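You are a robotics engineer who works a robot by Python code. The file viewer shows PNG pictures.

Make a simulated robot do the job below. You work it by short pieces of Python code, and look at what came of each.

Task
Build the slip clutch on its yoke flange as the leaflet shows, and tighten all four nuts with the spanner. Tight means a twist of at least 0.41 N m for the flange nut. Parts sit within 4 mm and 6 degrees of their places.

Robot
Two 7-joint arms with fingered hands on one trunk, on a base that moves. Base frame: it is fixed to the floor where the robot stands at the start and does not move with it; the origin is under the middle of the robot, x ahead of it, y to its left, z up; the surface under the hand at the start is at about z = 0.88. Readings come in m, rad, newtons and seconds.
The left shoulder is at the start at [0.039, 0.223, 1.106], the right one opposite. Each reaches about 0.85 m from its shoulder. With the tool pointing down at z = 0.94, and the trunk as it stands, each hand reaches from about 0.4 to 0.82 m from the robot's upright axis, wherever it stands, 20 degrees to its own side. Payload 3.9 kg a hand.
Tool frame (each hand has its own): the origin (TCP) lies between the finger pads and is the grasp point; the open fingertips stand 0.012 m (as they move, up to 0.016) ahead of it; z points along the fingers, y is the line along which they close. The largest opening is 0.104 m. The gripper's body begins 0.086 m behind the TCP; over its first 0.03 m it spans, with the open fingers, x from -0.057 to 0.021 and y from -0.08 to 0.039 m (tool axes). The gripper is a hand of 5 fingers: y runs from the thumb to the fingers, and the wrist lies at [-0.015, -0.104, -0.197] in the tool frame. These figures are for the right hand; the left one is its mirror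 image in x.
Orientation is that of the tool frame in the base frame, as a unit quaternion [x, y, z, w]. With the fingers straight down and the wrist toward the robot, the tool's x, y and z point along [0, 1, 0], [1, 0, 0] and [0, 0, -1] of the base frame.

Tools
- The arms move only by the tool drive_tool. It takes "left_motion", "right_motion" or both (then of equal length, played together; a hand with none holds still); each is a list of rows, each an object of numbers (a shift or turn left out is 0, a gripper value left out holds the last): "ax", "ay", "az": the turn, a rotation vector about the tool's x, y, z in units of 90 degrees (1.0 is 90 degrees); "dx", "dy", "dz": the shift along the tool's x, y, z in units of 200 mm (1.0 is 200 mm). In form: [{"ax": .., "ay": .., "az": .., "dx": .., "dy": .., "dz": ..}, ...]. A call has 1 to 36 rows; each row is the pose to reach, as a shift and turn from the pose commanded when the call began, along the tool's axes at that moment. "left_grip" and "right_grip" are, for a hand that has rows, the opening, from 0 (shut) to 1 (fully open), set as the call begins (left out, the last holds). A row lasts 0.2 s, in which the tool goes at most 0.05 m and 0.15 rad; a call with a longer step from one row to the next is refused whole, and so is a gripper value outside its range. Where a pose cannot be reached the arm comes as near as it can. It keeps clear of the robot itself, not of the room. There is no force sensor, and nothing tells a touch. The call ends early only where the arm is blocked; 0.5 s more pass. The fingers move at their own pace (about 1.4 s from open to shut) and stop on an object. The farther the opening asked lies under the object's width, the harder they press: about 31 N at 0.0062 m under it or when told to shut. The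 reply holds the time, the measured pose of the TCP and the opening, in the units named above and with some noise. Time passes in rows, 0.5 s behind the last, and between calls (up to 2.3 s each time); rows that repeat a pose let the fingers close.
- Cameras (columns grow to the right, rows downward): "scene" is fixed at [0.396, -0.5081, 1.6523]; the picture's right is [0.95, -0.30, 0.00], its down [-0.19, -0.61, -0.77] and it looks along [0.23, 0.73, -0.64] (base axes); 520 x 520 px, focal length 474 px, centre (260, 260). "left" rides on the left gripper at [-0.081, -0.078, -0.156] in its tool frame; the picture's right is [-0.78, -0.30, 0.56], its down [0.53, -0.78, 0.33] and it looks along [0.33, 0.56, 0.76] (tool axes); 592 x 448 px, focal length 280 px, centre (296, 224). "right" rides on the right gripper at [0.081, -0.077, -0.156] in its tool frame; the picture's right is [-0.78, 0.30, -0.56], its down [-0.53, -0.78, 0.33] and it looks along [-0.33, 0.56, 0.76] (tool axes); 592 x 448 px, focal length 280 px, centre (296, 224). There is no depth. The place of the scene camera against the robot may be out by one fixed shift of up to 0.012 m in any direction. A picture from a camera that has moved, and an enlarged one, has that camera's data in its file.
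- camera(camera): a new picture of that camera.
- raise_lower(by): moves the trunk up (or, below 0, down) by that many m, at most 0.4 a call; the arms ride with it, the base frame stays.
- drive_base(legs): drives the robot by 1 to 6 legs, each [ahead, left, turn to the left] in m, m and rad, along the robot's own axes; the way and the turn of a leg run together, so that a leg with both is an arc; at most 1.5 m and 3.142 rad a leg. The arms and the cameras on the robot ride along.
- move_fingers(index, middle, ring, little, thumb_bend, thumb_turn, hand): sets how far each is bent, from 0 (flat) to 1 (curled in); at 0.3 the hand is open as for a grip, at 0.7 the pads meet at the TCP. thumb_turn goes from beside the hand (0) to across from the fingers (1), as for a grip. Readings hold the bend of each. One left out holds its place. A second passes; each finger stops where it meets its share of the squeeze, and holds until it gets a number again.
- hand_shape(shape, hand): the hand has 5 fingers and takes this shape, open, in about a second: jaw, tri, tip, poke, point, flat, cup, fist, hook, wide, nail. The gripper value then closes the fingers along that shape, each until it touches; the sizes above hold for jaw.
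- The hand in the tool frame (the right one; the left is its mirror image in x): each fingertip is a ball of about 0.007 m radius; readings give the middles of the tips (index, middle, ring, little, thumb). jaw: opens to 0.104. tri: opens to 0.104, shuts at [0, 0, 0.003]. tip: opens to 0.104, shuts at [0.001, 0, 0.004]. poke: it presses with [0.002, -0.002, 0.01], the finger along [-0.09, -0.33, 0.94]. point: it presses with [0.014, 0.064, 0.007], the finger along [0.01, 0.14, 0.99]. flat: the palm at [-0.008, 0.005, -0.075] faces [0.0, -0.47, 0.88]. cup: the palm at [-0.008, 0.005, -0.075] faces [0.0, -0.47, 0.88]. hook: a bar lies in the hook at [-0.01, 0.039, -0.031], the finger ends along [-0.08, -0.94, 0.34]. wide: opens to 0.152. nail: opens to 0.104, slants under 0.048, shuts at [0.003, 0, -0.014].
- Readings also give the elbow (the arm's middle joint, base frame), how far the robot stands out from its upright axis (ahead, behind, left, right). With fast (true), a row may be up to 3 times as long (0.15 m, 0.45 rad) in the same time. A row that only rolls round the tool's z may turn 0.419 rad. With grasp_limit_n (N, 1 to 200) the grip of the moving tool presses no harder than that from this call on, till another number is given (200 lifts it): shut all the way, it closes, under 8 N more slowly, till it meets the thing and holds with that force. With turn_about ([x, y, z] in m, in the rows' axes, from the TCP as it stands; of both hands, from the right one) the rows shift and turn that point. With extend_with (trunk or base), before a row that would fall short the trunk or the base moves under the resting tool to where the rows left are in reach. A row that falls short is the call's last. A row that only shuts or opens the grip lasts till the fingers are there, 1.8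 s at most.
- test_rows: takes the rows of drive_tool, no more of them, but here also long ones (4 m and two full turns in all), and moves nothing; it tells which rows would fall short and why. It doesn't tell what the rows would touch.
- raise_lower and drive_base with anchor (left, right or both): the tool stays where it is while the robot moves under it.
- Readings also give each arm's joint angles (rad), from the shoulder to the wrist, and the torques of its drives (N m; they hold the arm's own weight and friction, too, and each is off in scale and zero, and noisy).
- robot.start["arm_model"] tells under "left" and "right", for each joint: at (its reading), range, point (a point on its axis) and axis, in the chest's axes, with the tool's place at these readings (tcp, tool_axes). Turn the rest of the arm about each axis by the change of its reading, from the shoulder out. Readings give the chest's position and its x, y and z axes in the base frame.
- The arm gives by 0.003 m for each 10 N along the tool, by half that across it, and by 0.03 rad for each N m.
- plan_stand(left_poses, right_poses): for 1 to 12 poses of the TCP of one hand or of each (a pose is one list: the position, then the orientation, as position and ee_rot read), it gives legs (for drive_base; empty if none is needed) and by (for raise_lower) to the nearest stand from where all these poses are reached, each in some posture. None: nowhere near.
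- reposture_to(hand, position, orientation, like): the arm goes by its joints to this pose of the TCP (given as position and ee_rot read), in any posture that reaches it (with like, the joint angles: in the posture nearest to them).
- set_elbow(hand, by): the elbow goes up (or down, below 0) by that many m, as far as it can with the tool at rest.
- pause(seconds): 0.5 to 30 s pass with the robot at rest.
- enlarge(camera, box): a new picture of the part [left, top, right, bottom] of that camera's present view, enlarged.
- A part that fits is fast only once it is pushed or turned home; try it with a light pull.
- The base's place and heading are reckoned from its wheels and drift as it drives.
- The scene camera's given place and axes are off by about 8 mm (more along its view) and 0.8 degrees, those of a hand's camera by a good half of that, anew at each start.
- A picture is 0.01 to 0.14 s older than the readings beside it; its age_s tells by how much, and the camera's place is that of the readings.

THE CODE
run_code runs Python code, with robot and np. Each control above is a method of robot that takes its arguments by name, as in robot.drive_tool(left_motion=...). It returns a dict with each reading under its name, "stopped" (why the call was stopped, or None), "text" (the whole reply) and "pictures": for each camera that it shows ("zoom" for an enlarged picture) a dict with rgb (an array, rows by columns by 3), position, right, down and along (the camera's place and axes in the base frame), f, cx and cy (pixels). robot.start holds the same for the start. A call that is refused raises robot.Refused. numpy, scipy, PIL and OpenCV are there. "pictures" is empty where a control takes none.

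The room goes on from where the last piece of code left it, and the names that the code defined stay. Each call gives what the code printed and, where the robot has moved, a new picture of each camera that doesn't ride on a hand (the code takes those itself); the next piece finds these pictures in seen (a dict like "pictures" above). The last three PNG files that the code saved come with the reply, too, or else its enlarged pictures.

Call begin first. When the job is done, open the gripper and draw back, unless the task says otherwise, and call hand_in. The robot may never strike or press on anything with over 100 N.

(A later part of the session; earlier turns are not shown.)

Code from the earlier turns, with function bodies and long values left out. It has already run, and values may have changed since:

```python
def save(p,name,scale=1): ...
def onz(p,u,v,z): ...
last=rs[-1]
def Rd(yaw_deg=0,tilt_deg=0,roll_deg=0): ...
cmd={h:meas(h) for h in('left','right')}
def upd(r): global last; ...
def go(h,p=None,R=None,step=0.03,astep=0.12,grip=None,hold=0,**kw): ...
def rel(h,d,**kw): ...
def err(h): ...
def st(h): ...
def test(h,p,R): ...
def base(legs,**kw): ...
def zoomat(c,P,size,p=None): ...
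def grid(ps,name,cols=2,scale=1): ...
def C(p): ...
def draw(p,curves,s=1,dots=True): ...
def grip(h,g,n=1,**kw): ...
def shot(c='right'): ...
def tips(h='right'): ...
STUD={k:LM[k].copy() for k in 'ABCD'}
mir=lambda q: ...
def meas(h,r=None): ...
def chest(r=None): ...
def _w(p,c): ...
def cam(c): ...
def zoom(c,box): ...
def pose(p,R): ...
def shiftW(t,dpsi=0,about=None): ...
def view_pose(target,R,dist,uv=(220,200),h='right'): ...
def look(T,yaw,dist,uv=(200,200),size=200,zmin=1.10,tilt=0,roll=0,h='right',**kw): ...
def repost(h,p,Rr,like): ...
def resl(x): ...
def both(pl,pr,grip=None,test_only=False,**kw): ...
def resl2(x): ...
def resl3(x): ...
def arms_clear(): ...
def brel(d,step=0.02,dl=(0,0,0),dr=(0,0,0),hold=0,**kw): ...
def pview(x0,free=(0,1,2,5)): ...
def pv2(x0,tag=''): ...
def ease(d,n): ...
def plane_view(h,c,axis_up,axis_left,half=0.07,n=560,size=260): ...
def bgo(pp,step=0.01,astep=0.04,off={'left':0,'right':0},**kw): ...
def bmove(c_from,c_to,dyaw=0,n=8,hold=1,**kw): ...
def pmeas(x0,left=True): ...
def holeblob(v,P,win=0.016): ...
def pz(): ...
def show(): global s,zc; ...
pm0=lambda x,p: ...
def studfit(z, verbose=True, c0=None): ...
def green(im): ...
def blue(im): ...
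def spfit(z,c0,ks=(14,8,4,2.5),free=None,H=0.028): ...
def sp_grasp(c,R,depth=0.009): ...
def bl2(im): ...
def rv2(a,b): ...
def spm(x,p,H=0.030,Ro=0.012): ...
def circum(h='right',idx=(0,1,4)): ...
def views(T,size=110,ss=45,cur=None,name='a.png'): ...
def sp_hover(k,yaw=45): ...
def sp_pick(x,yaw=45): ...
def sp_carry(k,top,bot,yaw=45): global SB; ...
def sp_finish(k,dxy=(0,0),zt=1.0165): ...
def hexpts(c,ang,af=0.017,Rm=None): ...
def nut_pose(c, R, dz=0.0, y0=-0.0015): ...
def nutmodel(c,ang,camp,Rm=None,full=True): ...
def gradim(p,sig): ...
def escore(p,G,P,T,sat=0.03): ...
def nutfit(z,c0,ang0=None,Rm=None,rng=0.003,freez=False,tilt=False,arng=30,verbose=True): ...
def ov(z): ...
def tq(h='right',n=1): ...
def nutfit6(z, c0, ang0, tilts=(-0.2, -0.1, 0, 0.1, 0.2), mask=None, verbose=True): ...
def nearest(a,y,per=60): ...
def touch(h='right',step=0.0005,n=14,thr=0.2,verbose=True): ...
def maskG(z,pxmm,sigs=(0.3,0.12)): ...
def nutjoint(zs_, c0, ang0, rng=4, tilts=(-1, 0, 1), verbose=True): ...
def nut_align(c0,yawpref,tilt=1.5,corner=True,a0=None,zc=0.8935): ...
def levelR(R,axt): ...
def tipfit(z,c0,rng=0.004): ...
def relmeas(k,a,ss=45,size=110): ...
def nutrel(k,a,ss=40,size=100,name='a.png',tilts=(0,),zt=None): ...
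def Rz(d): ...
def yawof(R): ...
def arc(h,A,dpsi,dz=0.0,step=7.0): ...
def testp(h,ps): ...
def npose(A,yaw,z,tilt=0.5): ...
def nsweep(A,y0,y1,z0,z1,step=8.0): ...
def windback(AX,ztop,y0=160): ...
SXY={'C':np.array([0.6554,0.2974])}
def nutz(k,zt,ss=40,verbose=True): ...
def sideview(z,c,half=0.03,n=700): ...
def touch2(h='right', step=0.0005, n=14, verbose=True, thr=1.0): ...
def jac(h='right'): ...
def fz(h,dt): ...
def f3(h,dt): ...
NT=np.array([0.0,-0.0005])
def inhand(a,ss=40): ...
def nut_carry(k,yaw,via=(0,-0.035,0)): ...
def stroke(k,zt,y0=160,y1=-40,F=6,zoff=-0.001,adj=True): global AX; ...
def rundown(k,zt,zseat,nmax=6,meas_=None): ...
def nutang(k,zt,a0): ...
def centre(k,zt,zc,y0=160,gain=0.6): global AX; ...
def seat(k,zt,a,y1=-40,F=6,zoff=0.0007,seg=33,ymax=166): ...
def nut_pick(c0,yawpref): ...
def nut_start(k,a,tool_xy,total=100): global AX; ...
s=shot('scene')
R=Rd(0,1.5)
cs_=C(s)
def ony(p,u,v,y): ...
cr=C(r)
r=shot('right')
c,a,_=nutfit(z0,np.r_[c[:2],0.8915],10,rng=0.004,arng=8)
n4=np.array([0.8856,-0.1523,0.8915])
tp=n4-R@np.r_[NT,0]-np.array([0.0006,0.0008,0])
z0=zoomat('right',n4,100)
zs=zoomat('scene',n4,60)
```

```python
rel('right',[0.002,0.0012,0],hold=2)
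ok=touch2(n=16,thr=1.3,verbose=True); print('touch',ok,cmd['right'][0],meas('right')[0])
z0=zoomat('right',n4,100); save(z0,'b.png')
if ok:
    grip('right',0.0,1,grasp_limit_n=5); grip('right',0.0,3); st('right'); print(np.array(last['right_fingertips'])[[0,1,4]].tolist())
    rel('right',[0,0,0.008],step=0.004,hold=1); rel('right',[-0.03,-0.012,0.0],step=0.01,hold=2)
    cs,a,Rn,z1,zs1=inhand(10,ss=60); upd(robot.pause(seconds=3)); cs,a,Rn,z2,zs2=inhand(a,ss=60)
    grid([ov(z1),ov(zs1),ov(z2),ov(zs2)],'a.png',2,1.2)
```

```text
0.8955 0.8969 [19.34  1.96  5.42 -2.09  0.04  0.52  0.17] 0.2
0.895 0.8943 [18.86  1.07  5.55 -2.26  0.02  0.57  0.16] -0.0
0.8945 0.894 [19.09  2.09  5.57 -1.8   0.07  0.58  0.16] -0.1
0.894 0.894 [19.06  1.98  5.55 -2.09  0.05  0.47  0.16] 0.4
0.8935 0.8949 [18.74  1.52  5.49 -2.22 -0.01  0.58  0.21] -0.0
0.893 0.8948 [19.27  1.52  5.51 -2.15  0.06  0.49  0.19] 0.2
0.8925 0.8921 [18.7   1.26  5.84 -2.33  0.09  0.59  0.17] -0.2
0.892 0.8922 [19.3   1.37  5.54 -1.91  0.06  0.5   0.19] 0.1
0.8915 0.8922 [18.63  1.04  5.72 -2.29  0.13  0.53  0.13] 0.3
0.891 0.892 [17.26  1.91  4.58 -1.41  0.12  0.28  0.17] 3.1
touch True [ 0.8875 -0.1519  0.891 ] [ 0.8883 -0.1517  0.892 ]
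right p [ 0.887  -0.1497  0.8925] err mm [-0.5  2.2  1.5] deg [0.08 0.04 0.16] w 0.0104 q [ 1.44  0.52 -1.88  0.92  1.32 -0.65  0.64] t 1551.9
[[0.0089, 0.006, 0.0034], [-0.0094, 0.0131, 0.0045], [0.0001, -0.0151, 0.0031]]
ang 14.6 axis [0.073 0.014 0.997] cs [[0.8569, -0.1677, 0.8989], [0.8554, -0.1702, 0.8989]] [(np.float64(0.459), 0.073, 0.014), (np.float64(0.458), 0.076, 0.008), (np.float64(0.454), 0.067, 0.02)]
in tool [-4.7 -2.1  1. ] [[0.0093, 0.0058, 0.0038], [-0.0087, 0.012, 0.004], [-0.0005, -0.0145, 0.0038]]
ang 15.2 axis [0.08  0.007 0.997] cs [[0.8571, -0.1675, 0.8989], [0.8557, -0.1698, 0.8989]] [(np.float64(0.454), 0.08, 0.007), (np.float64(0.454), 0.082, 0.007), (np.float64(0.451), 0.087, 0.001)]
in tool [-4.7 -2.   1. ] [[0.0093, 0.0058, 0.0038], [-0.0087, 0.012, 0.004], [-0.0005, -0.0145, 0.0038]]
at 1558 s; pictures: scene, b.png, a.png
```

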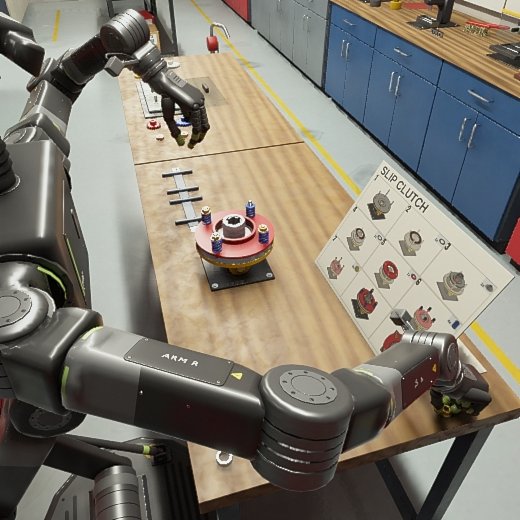

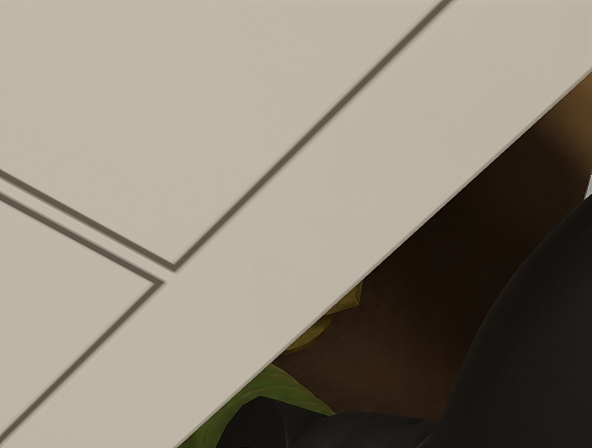

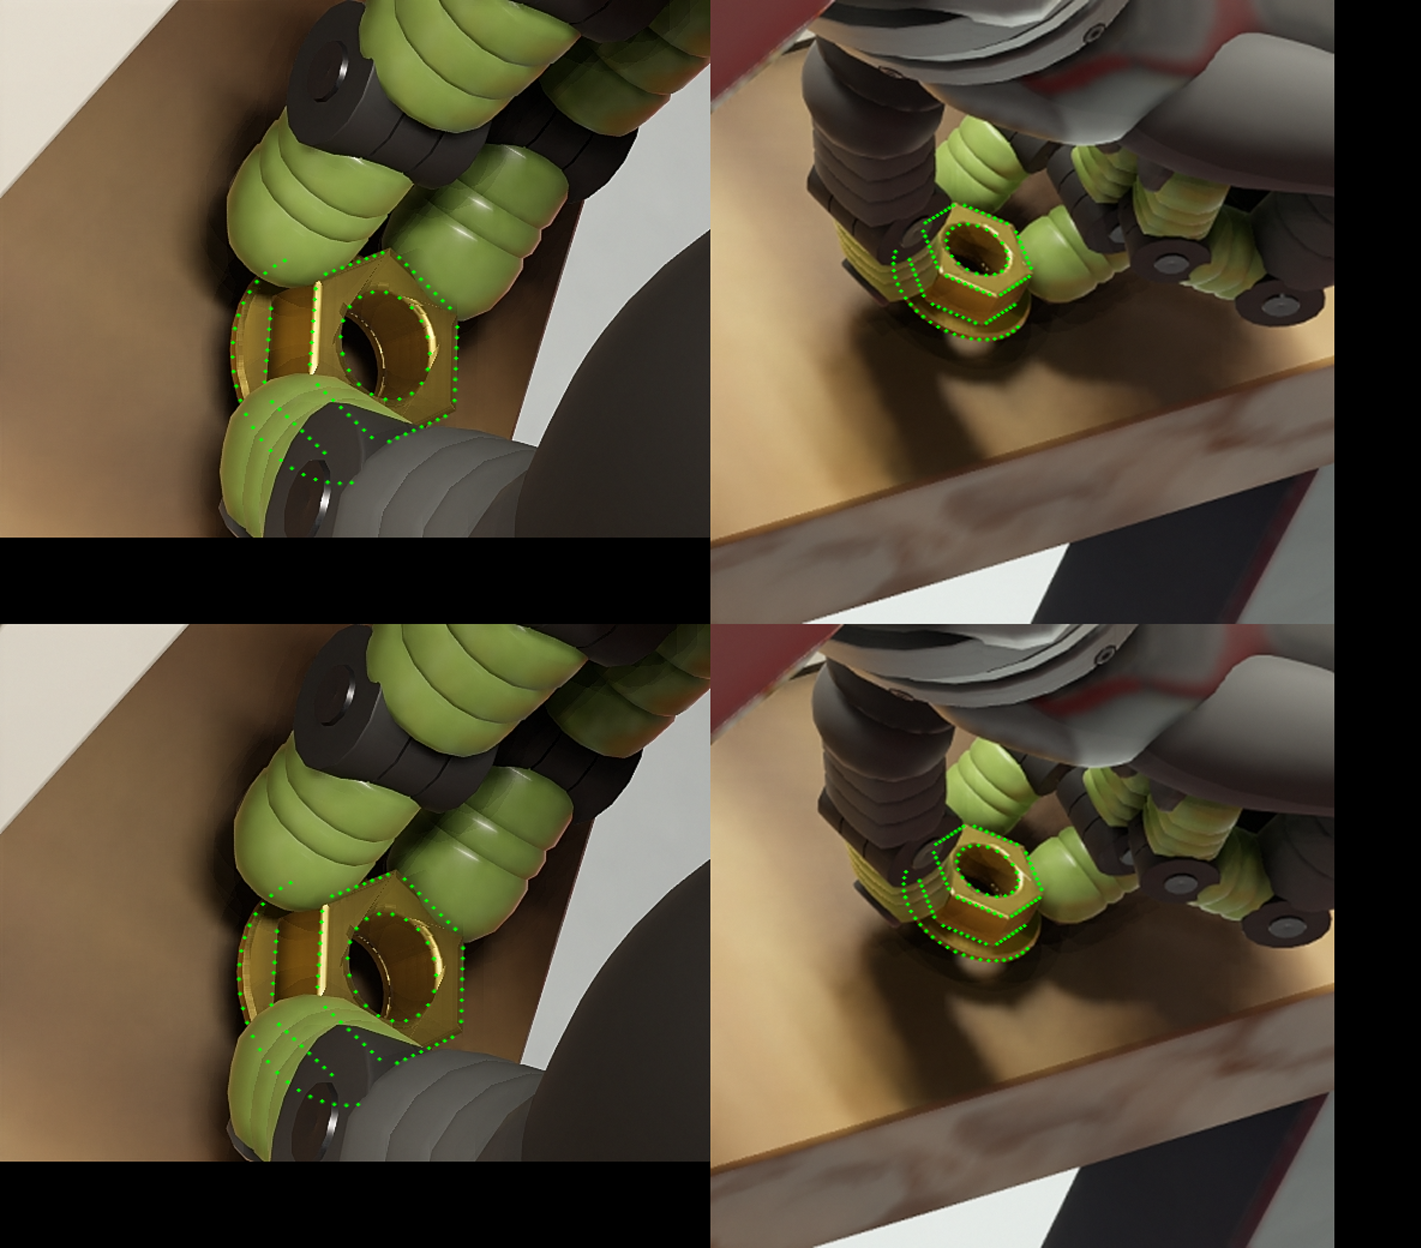

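```python
go('right',[0.80,-0.16,0.90],step=0.015); go('right',[0.72,-0.14,0.90],step=0.02); go('right',[0.65,0.10,0.90],step=0.025,hold=1); st('right')
go('right',[0.65,0.10,0.8955],step=0.003,hold=2)
ok=touch2(n=12,thr=1.2,verbose=False); print(ok,cmd['right'][0],meas('right')[0])
grip('right',0.3,3); rel('right',[0,0,0.025],step=0.008,hold=2)
n4=np.array([0.648,0.095,0.8915]); z0=zoomat('right',n4,100); c,a,_=nutfit(z0,n4,None,rng=0.006); n4=c; grid([ov(z0)],'a.png',1)
rel('right',[-0.02,0,0.17],step=0.04)
```

```text
right p [0.649  0.1001 0.8992] err mm [-1.   0.1 -0.8] deg [ 0.08  0.04 -0.  ] w 0.0091 q [ 1.41  0.34 -1.86  1.87  0.68 -1.35  1.76] t 1564.4
True [0.65  0.1   0.892] [0.6495 0.0991 0.8934]
nut [0.6477 0.0952 0.8915] ang 14.7 score 0.6 axis [0. 0. 1.]
at 1575 s; pictures: scene, a.png
```

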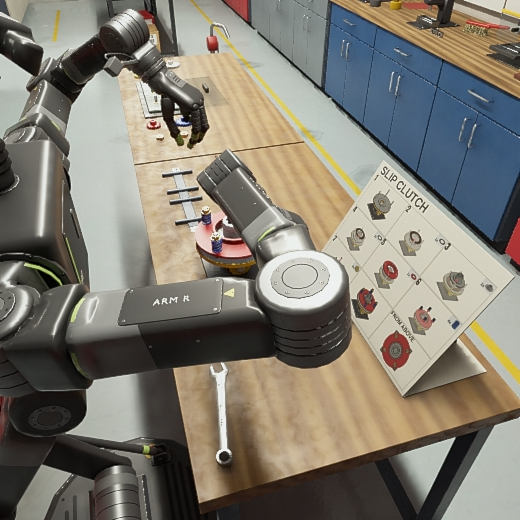

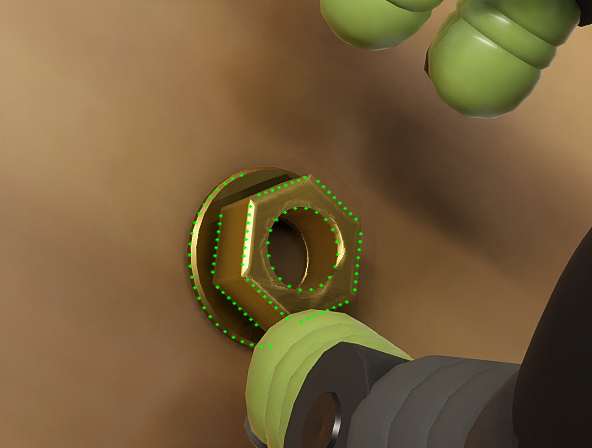

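```python
go('right',[0.64,-0.22,1.09],Rd(15,1.5),step=0.04)
base([[-0.018,0.416,0.002]]); st('right')
go('right',[0.6477,0.0952,1.0],Rd(15,1.5),grip=0.3); go('right',[0.6477,0.0952,0.918],Rd(15,1.5),hold=3); st('right')
e=err('right')[0]/1000; cmd['right']=(cmd['right'][0]+0.6*e,cmd['right'][1])
z0=zoomat('right',n4,100); c,a,_=nutfit(z0,n4,15,rng=0.007,arng=8); grid([ov(z0)],'b.png',1)
NT=np.array([-0.0004,-0.0005])
cs,a,Rn=nut_pick(c,15)
```

```text
base [0.1979 0.515  0.007 ]
right p [0.6207 0.1824 1.0872] err mm [0. 0. 0.] deg [0. 0. 0.] w 0.0301 q [ 1.7   1.4  -1.56  2.08  1.39 -1.12  0.47] t 1580.4
right p [0.6481 0.0997 0.9177] err mm [ 0.4  4.5 -0.3] deg [-0.12 -0.04  0.21] w 0.0301 q [ 1.34  1.39 -1.7   1.75  1.33 -0.61  0.2 ] t 1583.2
nut [0.6482 0.0939 0.8915] ang 16.8 score 0.72 axis [0. 0. 1.]
nut [0.6482 0.094  0.8915] ang 17.3 score 0.7 axis [0. 0. 1.]
in tool [-5.5 -0.7 26.2]
nut [0.6481 0.0939 0.8915] ang 16.9 score 0.71 axis [0. 0. 1.]
yaw 17.339099505133582 in tool [ 2.5 -0.8  6.7]
nut [0.6489 0.0948 0.8915] ang 17.2 score 0.69 axis [0. 0. 1.]
in tool [0.9 0.9 6. ]
touch True [0.6477 0.0946 0.8885] [0.6486 0.0931 0.892 ]
right p [0.6485 0.0942 0.8931] err mm [ 0.8 -0.4  4.6] deg [ 0.03 -0.27  0.23] w 0.0104 q [ 1.28  1.36 -1.72  1.68  1.4  -0.52  0.09] t 1596.0
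[[0.0092, 0.0113, 0.0044], [-0.0088, 0.0118, 0.0046], [-0.0008, -0.014, 0.0034]]
ang 11.1 axis [0.03  0.036 0.999] cs [[0.6464, 0.0934, 0.9005], [0.6465, 0.0917, 0.9005]] [(np.float64(0.422), 0.03, 0.036), (np.float64(0.418), 0.032, 0.024), (np.float64(0.417), 0.009, -0.01)]
in tool [ 1.1 -1.9  1.1] [[0.0092, 0.0113, 0.0044], [-0.0091, 0.0114, 0.0034], [0.0004, -0.0148, 0.0026]]
ang 13.2 axis [0.037 0.063 0.997] cs [[0.6461, 0.0936, 0.9004], [0.6465, 0.0918, 0.9004]] [(np.float64(0.441), 0.037, 0.063), (np.float64(0.438), 0.03, 0.066), (np.float64(0.437), 0.036, 0.055)]
in tool [ 1.5 -2.1  1.1] [[0.0092, 0.0113, 0.0044], [-0.0087, 0.0104, 0.0028], [0.0004, -0.0148, 0.0026]]
at 1601 s; pictures: scene, b.png, a.png
```

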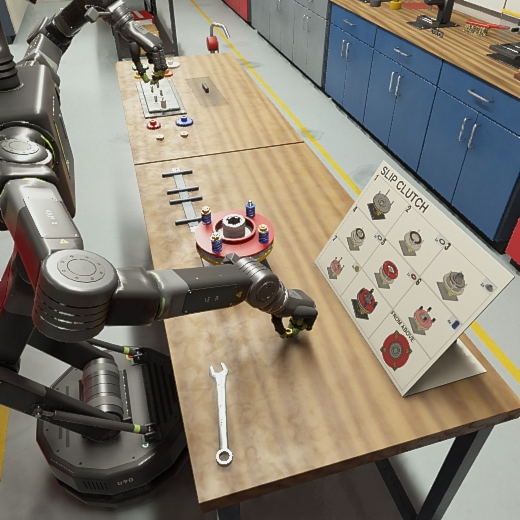

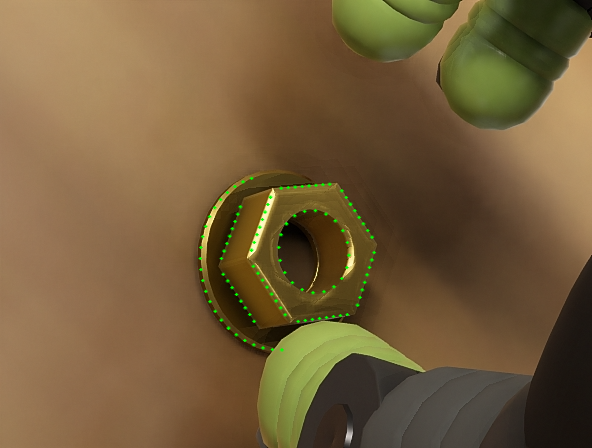

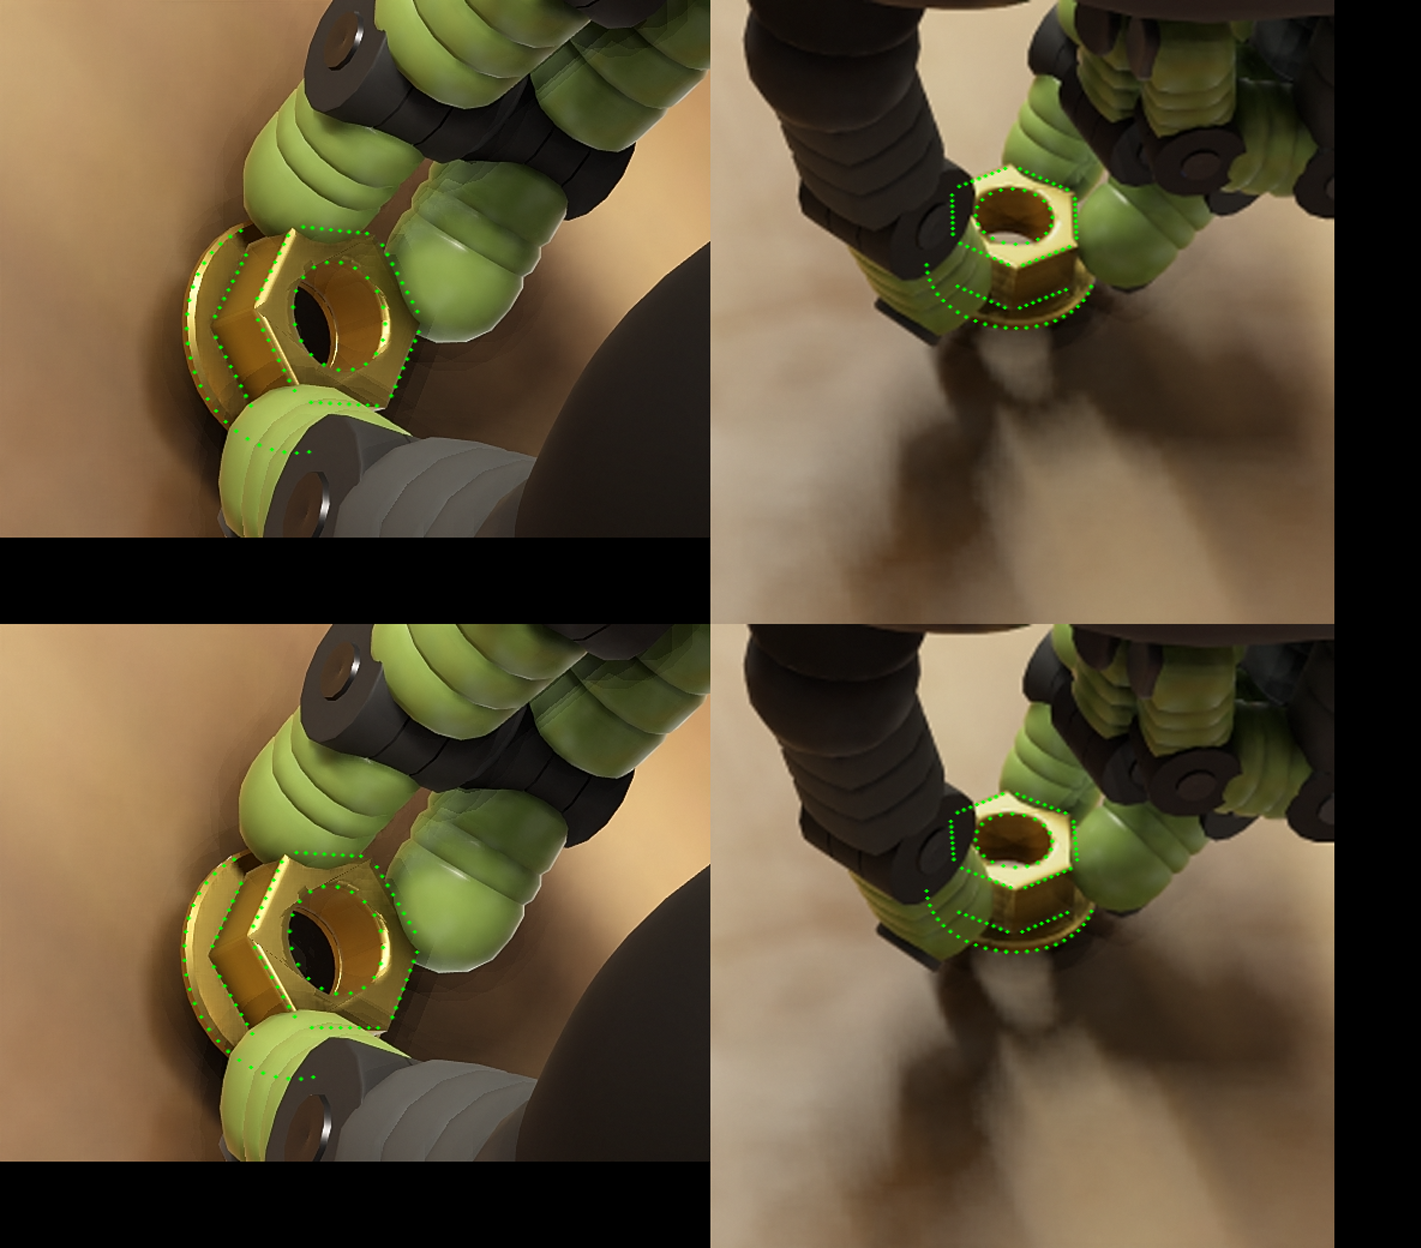

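```python
p,Rr=meas('right'); NTOOL=np.array([0.0025,-0.002,0.0007]); AXT=Rr.T@np.array([0.03,0.025,1]); a_rel=a-yawof(Rr)
cmd['right']=(cmd['right'][0]+[0,-0.001,0.002],cmd['right'][1])
a=nut_carry('B',40,via=(0,0,0.01))
d,a,Rn=relmeas('B',a)
```

```text
right p [0.6585 0.408  1.0602] err mm [-1.2  0.3 -2.1] deg [ 0.07 -0.12 -0.07] w 0.009 q [ 1.46  0.83 -1.39  1.97  1.25 -1.1   0.5 ] t 1607.0
ang 34.2 axis [-0.009  0.001  1.   ] cs [[0.6579, 0.4089, 1.0595], [0.6559, 0.4063, 1.0595]] [(np.float64(0.369), -0.009, 0.001)]
tips [(array([0.6551, 0.4113, 1.0306]), np.float64(0.45229068808225725)), (array([0.6572, 0.4078, 1.0306]), np.float64(0.7123561644235377))]
wrist rel [ 2.7 -2.4 28.9] scene rel [-1.3 -1.5 28.9] tri rel [-0.2 -2.5 30.7] S [0.6575 0.4112 1.0279]
at 1607 s; pictures: scene, a.png
```

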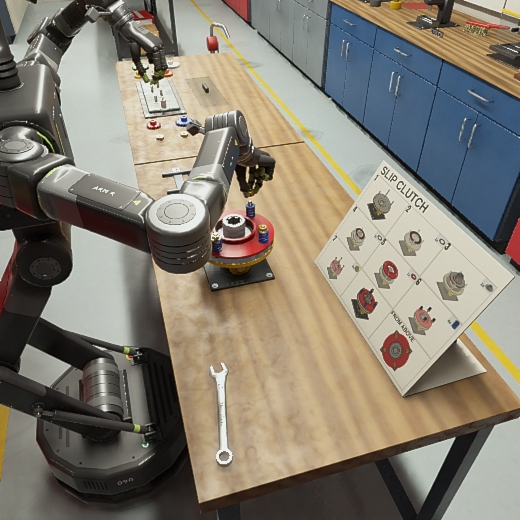

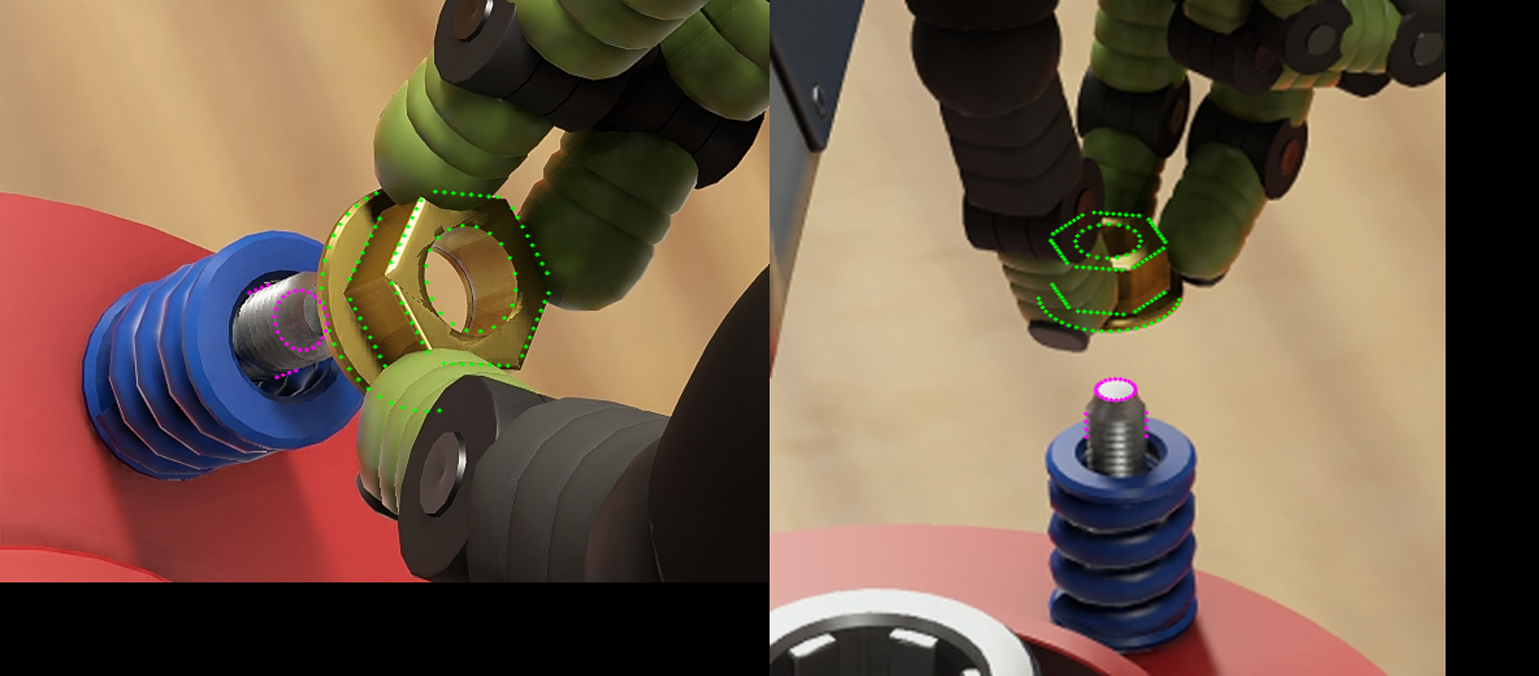

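```python
SXY['B']=np.array([0.6571,0.4074])
rel('right',[0.0012,0.0021,0.005],hold=3)
d,a,Rn=relmeas('B',a)
```

```text
ang 34.3 axis [0.014 0.017 1.   ] cs [[0.6586, 0.4102, 1.0655], [0.6565, 0.4074, 1.0655]] [(np.float64(0.396), 0.014, 0.017)]
tips [(array([0.659 , 0.4108, 1.0306]), np.float64(0.6582729786704891)), (array([0.6572, 0.4078, 1.0306]), np.float64(0.7174894939507724))]
wrist rel [-0.5 -0.6 34.9] scene rel [-0.7 -0.4 34.9] tri rel [-0.7 -0.7 35.3] S [0.6588 0.4107 1.0292]
at 1608 s; pictures: scene, a.png
```

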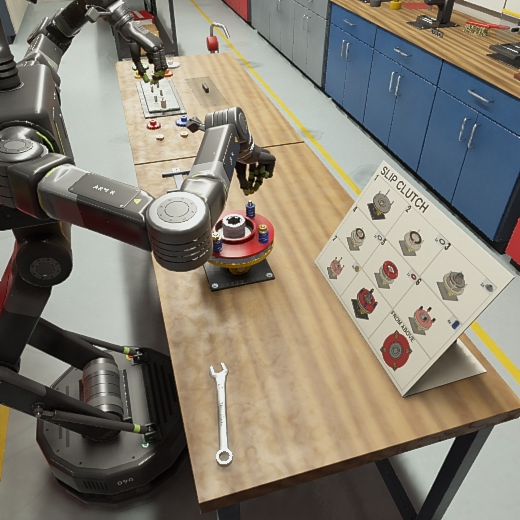

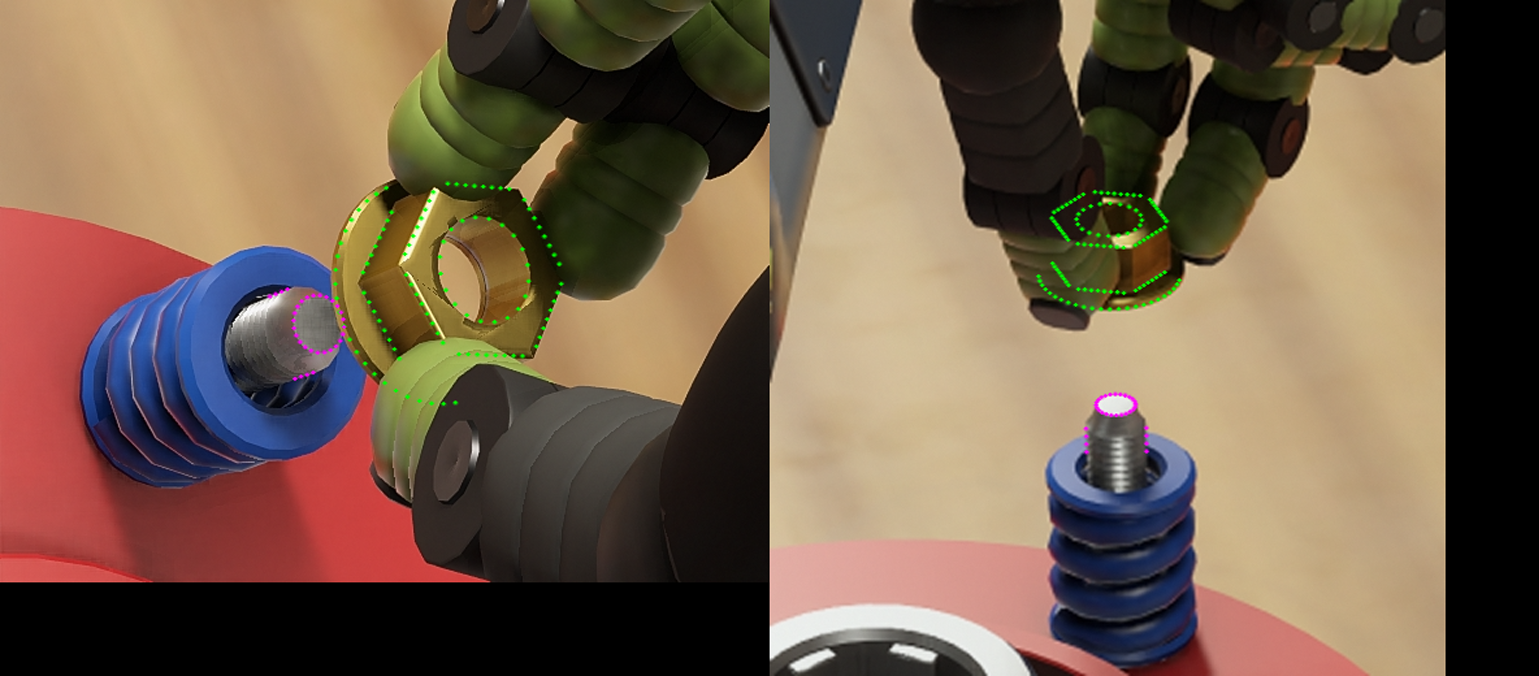

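```python
c_before=cmd['right'][0].copy(); m_before=meas('right')[0].copy()
shiftW(np.array([-0.0014,-0.003,0]),0); print(cmd['right'][0]-c_before,meas('right')[0]-m_before)
rel('right',[0.0009,0.0005,-0.002],hold=1)
rel('right',[0,0,-0.0225],step=0.004,hold=2); st('right')
d,a,Rn=nutrel('B',a,name='b.png',zt=STUD['B'][2]+0.011)
touch2(n=11,step=0.0006,thr=1.5)
d,a,Rn=nutrel('B',a,zt=STUD['B'][2]+0.0065)
```

```text
[-0.0014 -0.003   0.    ] [-0.0014 -0.003   0.    ]
right p [0.6585 0.4039 1.0429] err mm [-1.9 -3.4  0.1] deg [ 0.07 -0.12 -0.07] w 0.009 q [ 1.49  0.83 -1.48  1.96  1.23 -1.02  0.52] t 1610.2
ang 34.1 axis [0.007 0.02  1.   ] cs [[0.6602, 0.4073, 1.0416], [0.6582, 0.4077, 1.0416]] [(np.float64(0.369), 0.007, 0.02)]
nut rel stud tip [ 1.5 -0.3 11.8]
1.0422 1.0432 [13.39  0.94  7.6  -0.37 -0.08  0.59  0.22] -0.0
1.0416 1.0424 [13.44  0.99  7.5  -0.74 -0.05  0.62  0.2 ] 0.0
1.041 1.0411 [13.61  2.01  7.72 -0.41 -0.03  0.6   0.17] -0.1
1.0404 1.0402 [13.51  1.    7.72 -0.59  0.01  0.6   0.16] -0.0
1.0398 1.0393 [13.44  0.88  8.01 -0.74  0.09  0.67  0.14] -0.4
1.0392 1.0392 [13.24  1.42  7.52 -0.73 -0.08  0.66  0.14] -0.1
1.0386 1.0367 [13.89  2.05  8.11 -0.69 -0.23  0.69  0.19] -1.2
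1.038 1.0368 [14.36  2.08  8.34 -0.76 -0.19  0.68  0.16] -1.4
1.0374 1.0366 [13.47  1.71  7.55 -0.6  -0.08  0.49  0.18] 0.5
1.0368 1.0365 [13.66  1.6   7.28 -0.8  -0.08  0.41  0.17] 1.0
1.0362 1.0364 [12.83  1.65  7.12 -0.83 -0.05  0.43  0.18] 1.4
ang 33.3 axis [0.032 0.003 0.999] cs [[0.6572, 0.4078, 1.0371], [0.6566, 0.4064, 1.0371]] [(np.float64(0.302), 0.032, 0.003)]
nut rel stud tip [0.  0.1 5.8]
at 1616 s; pictures: scene, b.png, a.png
```

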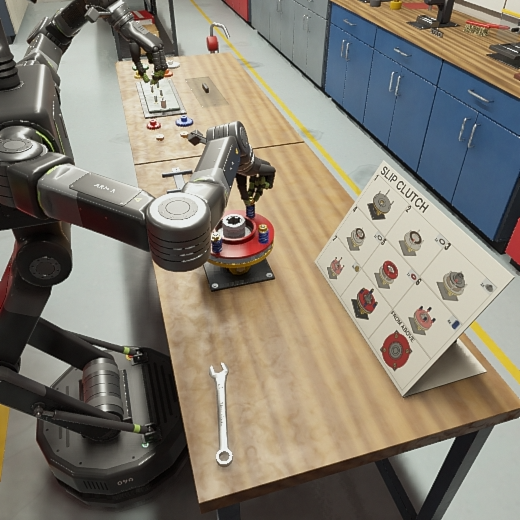

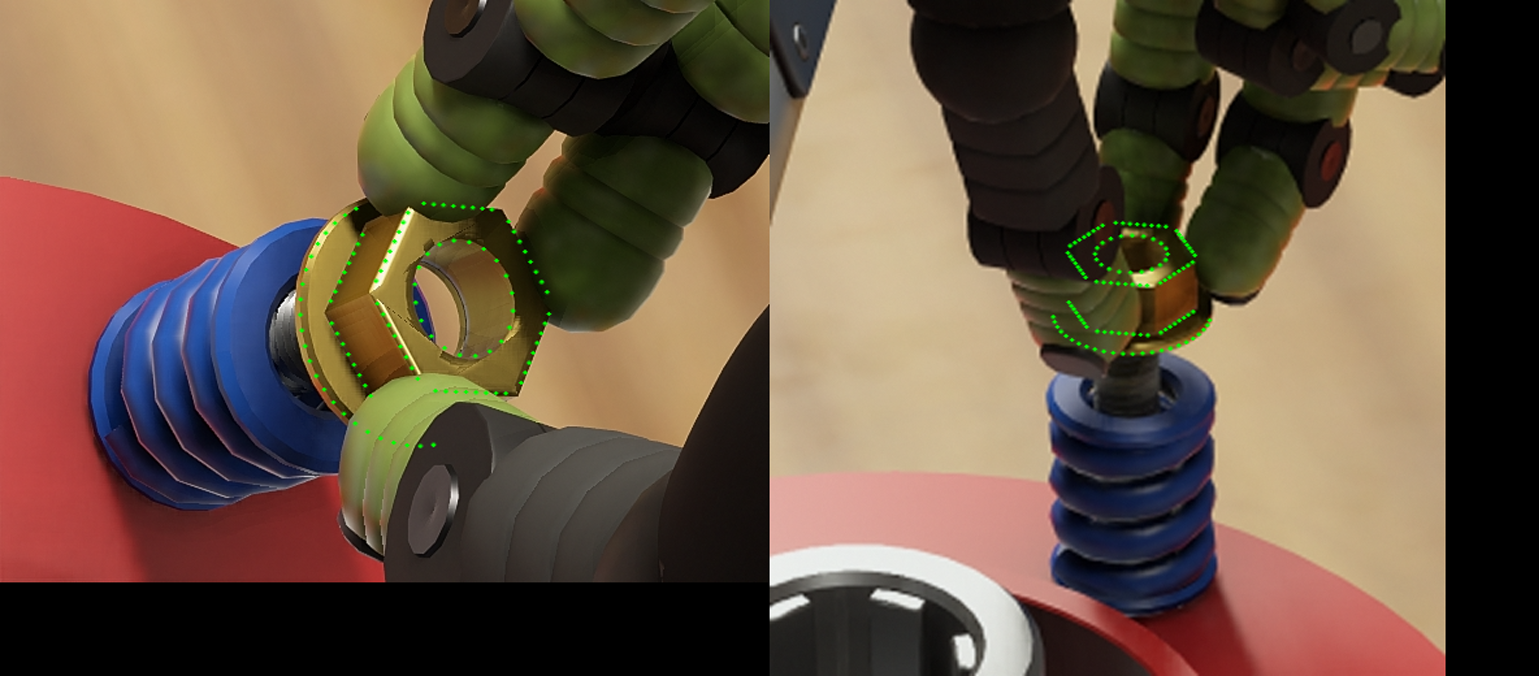

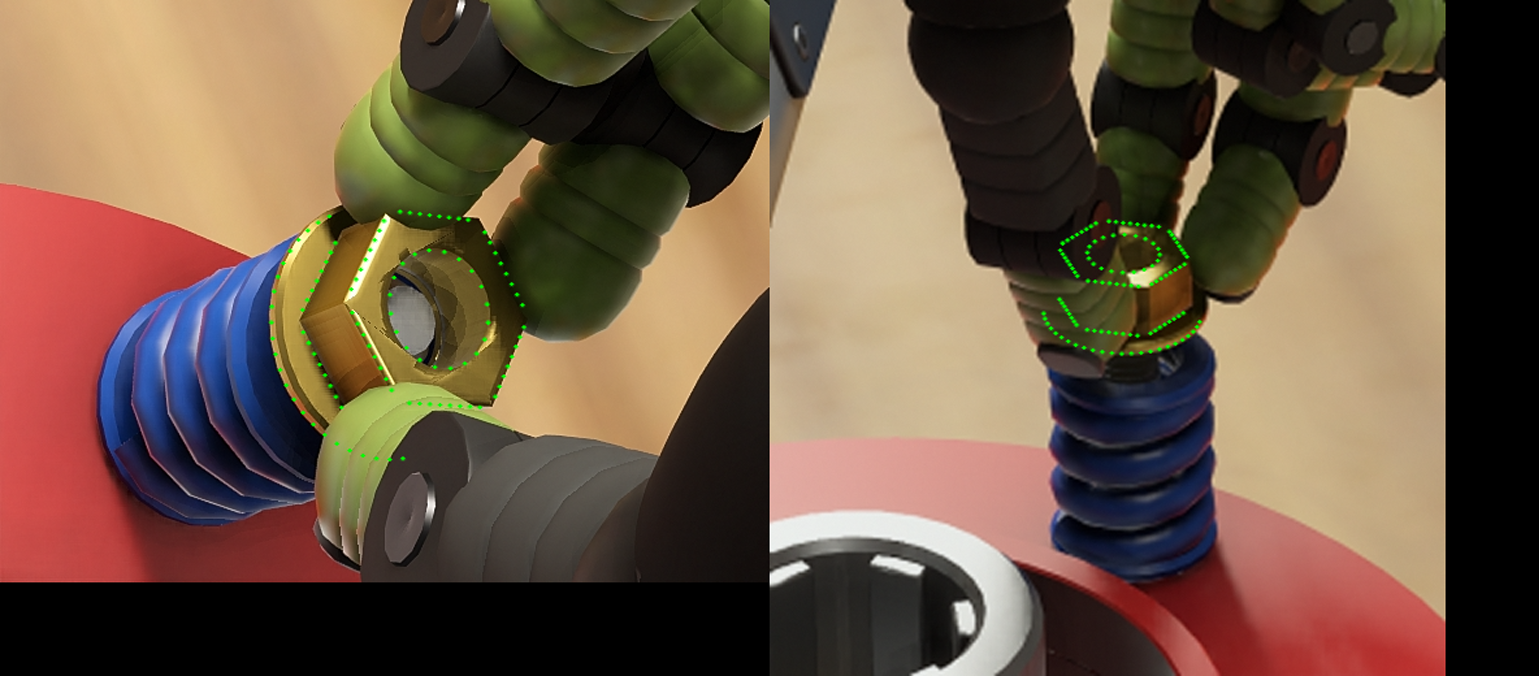

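```python
a=nut_start('B',a,[0.0012,-0.0018],total=94)
```

```text
[0.6583 0.4071] [0.6572 0.4076 1.0306]
right p [0.6576 0.4067 1.0374] err mm [-2.3  1.   1.9] deg [-0.2  -0.38 -0.07] w 0.0099 q [ 1.48  0.65 -1.5   2.05  0.85 -1.57  1.52] t 1617.8
[[0.0088, 0.0108, 0.0052], [-0.0094, 0.0087, 0.0028], [0.0004, -0.0148, 0.0026]]
ang -12.7 axis [-0.004  0.002  1.   ] cs [[0.6576, 0.4077, 1.0366], [0.6573, 0.4081, 1.0366]] [(np.float64(0.241), -0.004, 0.002)]
nut rel stud tip [0.2 0.2 6.2]
right p [0.6561 0.4058 1.0367] err mm [-2.2  0.9  1.5] deg [-0.23  0.04  0.35] w 0.01 q [ 1.56  0.39 -1.6   1.82  1.06 -1.99  2.28] t 1619.7
[[0.0083, 0.0103, 0.0044], [-0.0094, 0.0087, 0.0028], [-0.0002, -0.0163, 0.0028]] 0.20517483457652408
ang -56.4 axis [-0.009  0.014  1.   ] cs [[0.6565, 0.4086, 1.0366], [0.6568, 0.4073, 1.0366]] [(np.float64(0.328), -0.009, 0.014)]
nut rel stud tip [-0.5  0.6  5.5]
Fz -2.4065081276759948
ang -57.3 axis [ 0.01  -0.046  0.999] cs [[0.6567, 0.4091, 1.0366], [0.6568, 0.4071, 1.0366]] [(np.float64(0.355), 0.01, -0.046)]
nut rel stud tip [-0.3  0.9  5.1]
at 1621 s; pictures: scene, b.png, a.png
```

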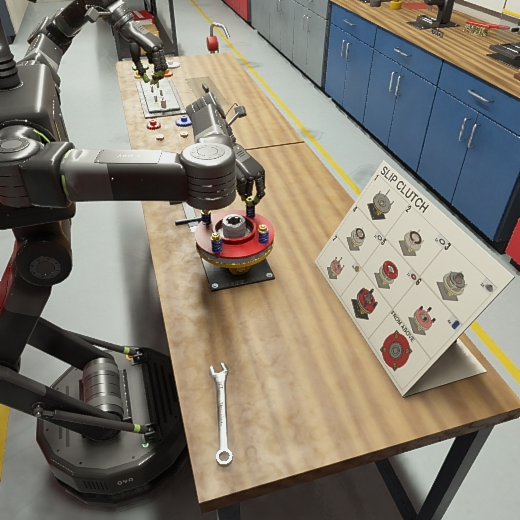

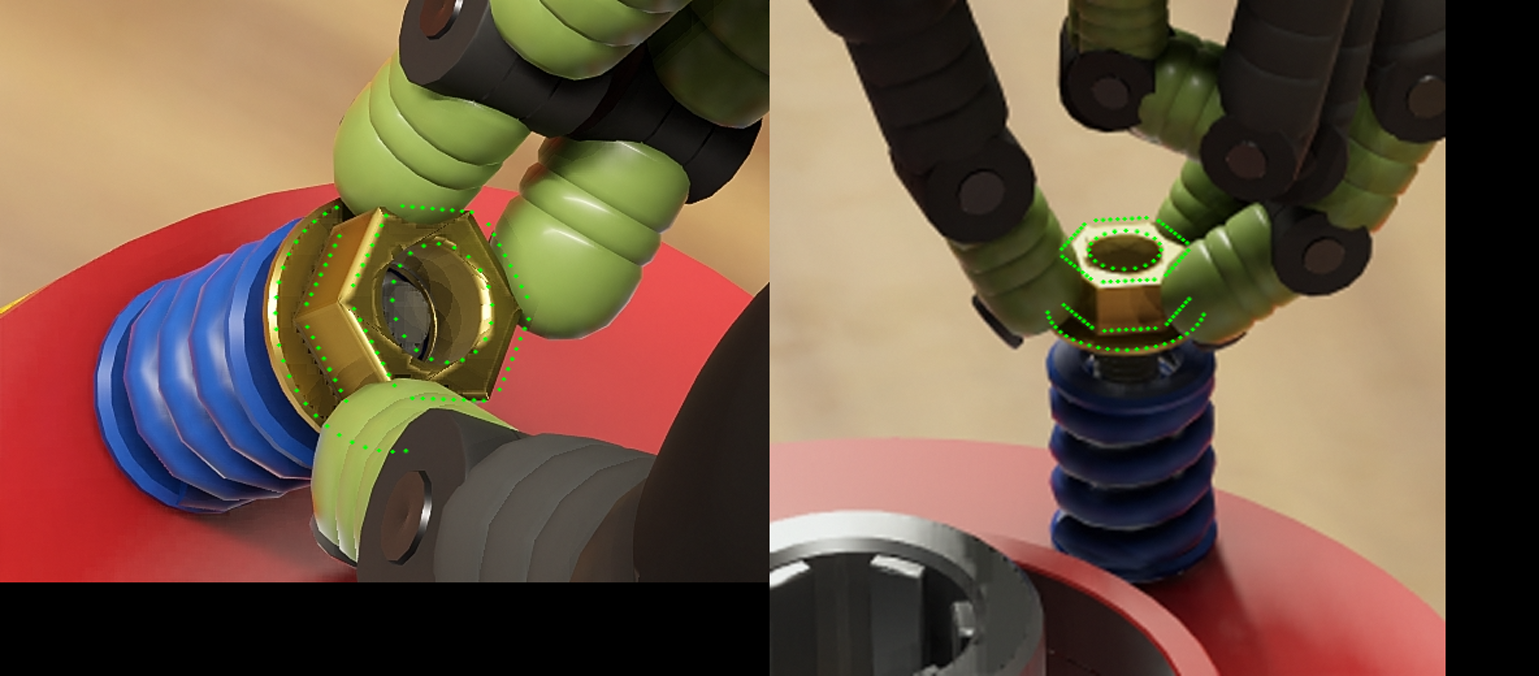

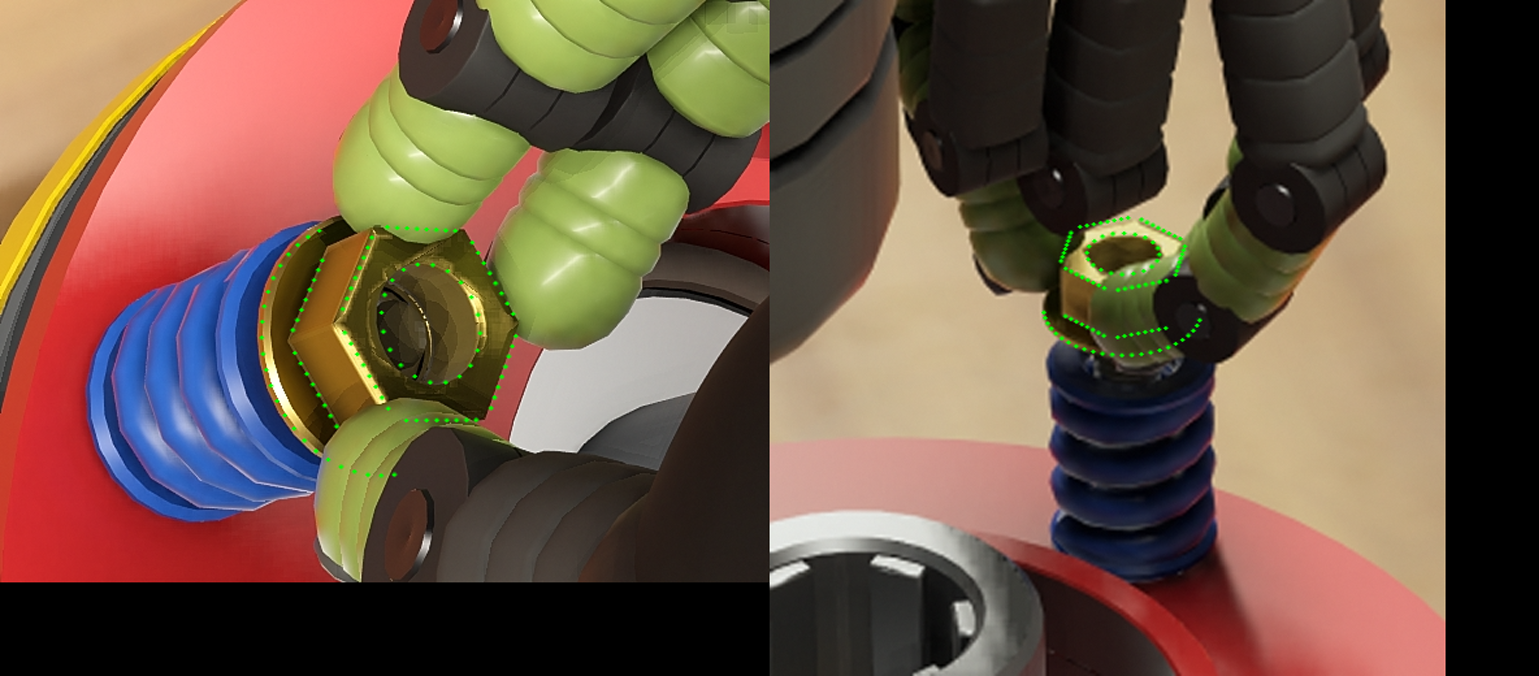

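```python
ZERR=0.0007; NT=np.array([0.0,-0.0005])
AX=STUD['B'][:2]-np.array([-0.0018,-0.0008]); zt=STUD['B'][2]+0.0056
windback(AX,zt); st('right'); zt,a,zs=nutz('B',zt); grid([ov(zs)],'b.png',1)
zt=rundown('B',zt,STUD['B'][2]-0.0008,3)
```

```text
right p [0.6596 0.4077 1.0452] err mm [ 0.4 -0.3 -0.3] deg [0.05 0.24 0.05] w 0.0307 q [ 1.52  0.34 -1.46  1.07  2.07 -1.9  -1.94] t 1629.7
  nut top rel tip 5.48 ang 5.5 lateral 0.2
stroke it [-2.   0.1 -2.4] e [-1.   0.8 -0.1] [0.1 0.4 1.4] f [ 11.  12. -15.] [  8.  11. -16.] t 1638.3 clear 0.203
  nut top rel tip 4.64 ang 52.3 lateral 0.1
stroke it [ 3.4 -0.2 -3.2] e [-1.6  1.1  0.2] [-0.7  0.5 -0.2] f [ 12.  13. -16.] [ 11.  12. -15.] t 1654.7 clear 0.203
  nut top rel tip 3.96 ang 38.9 lateral 0.1
stroke it [-0.8  1.1 -1. ] e [ 0.  -1.4  0.8] [-0.2  1.7  1.5] f [ 10.  13. -16.] [ 10.  14. -14.] t 1671.4 clear 0.204
  nut top rel tip 3.19 ang 36.0 lateral 0.1
at 1680 s; pictures: scene, b.png, a.png
```

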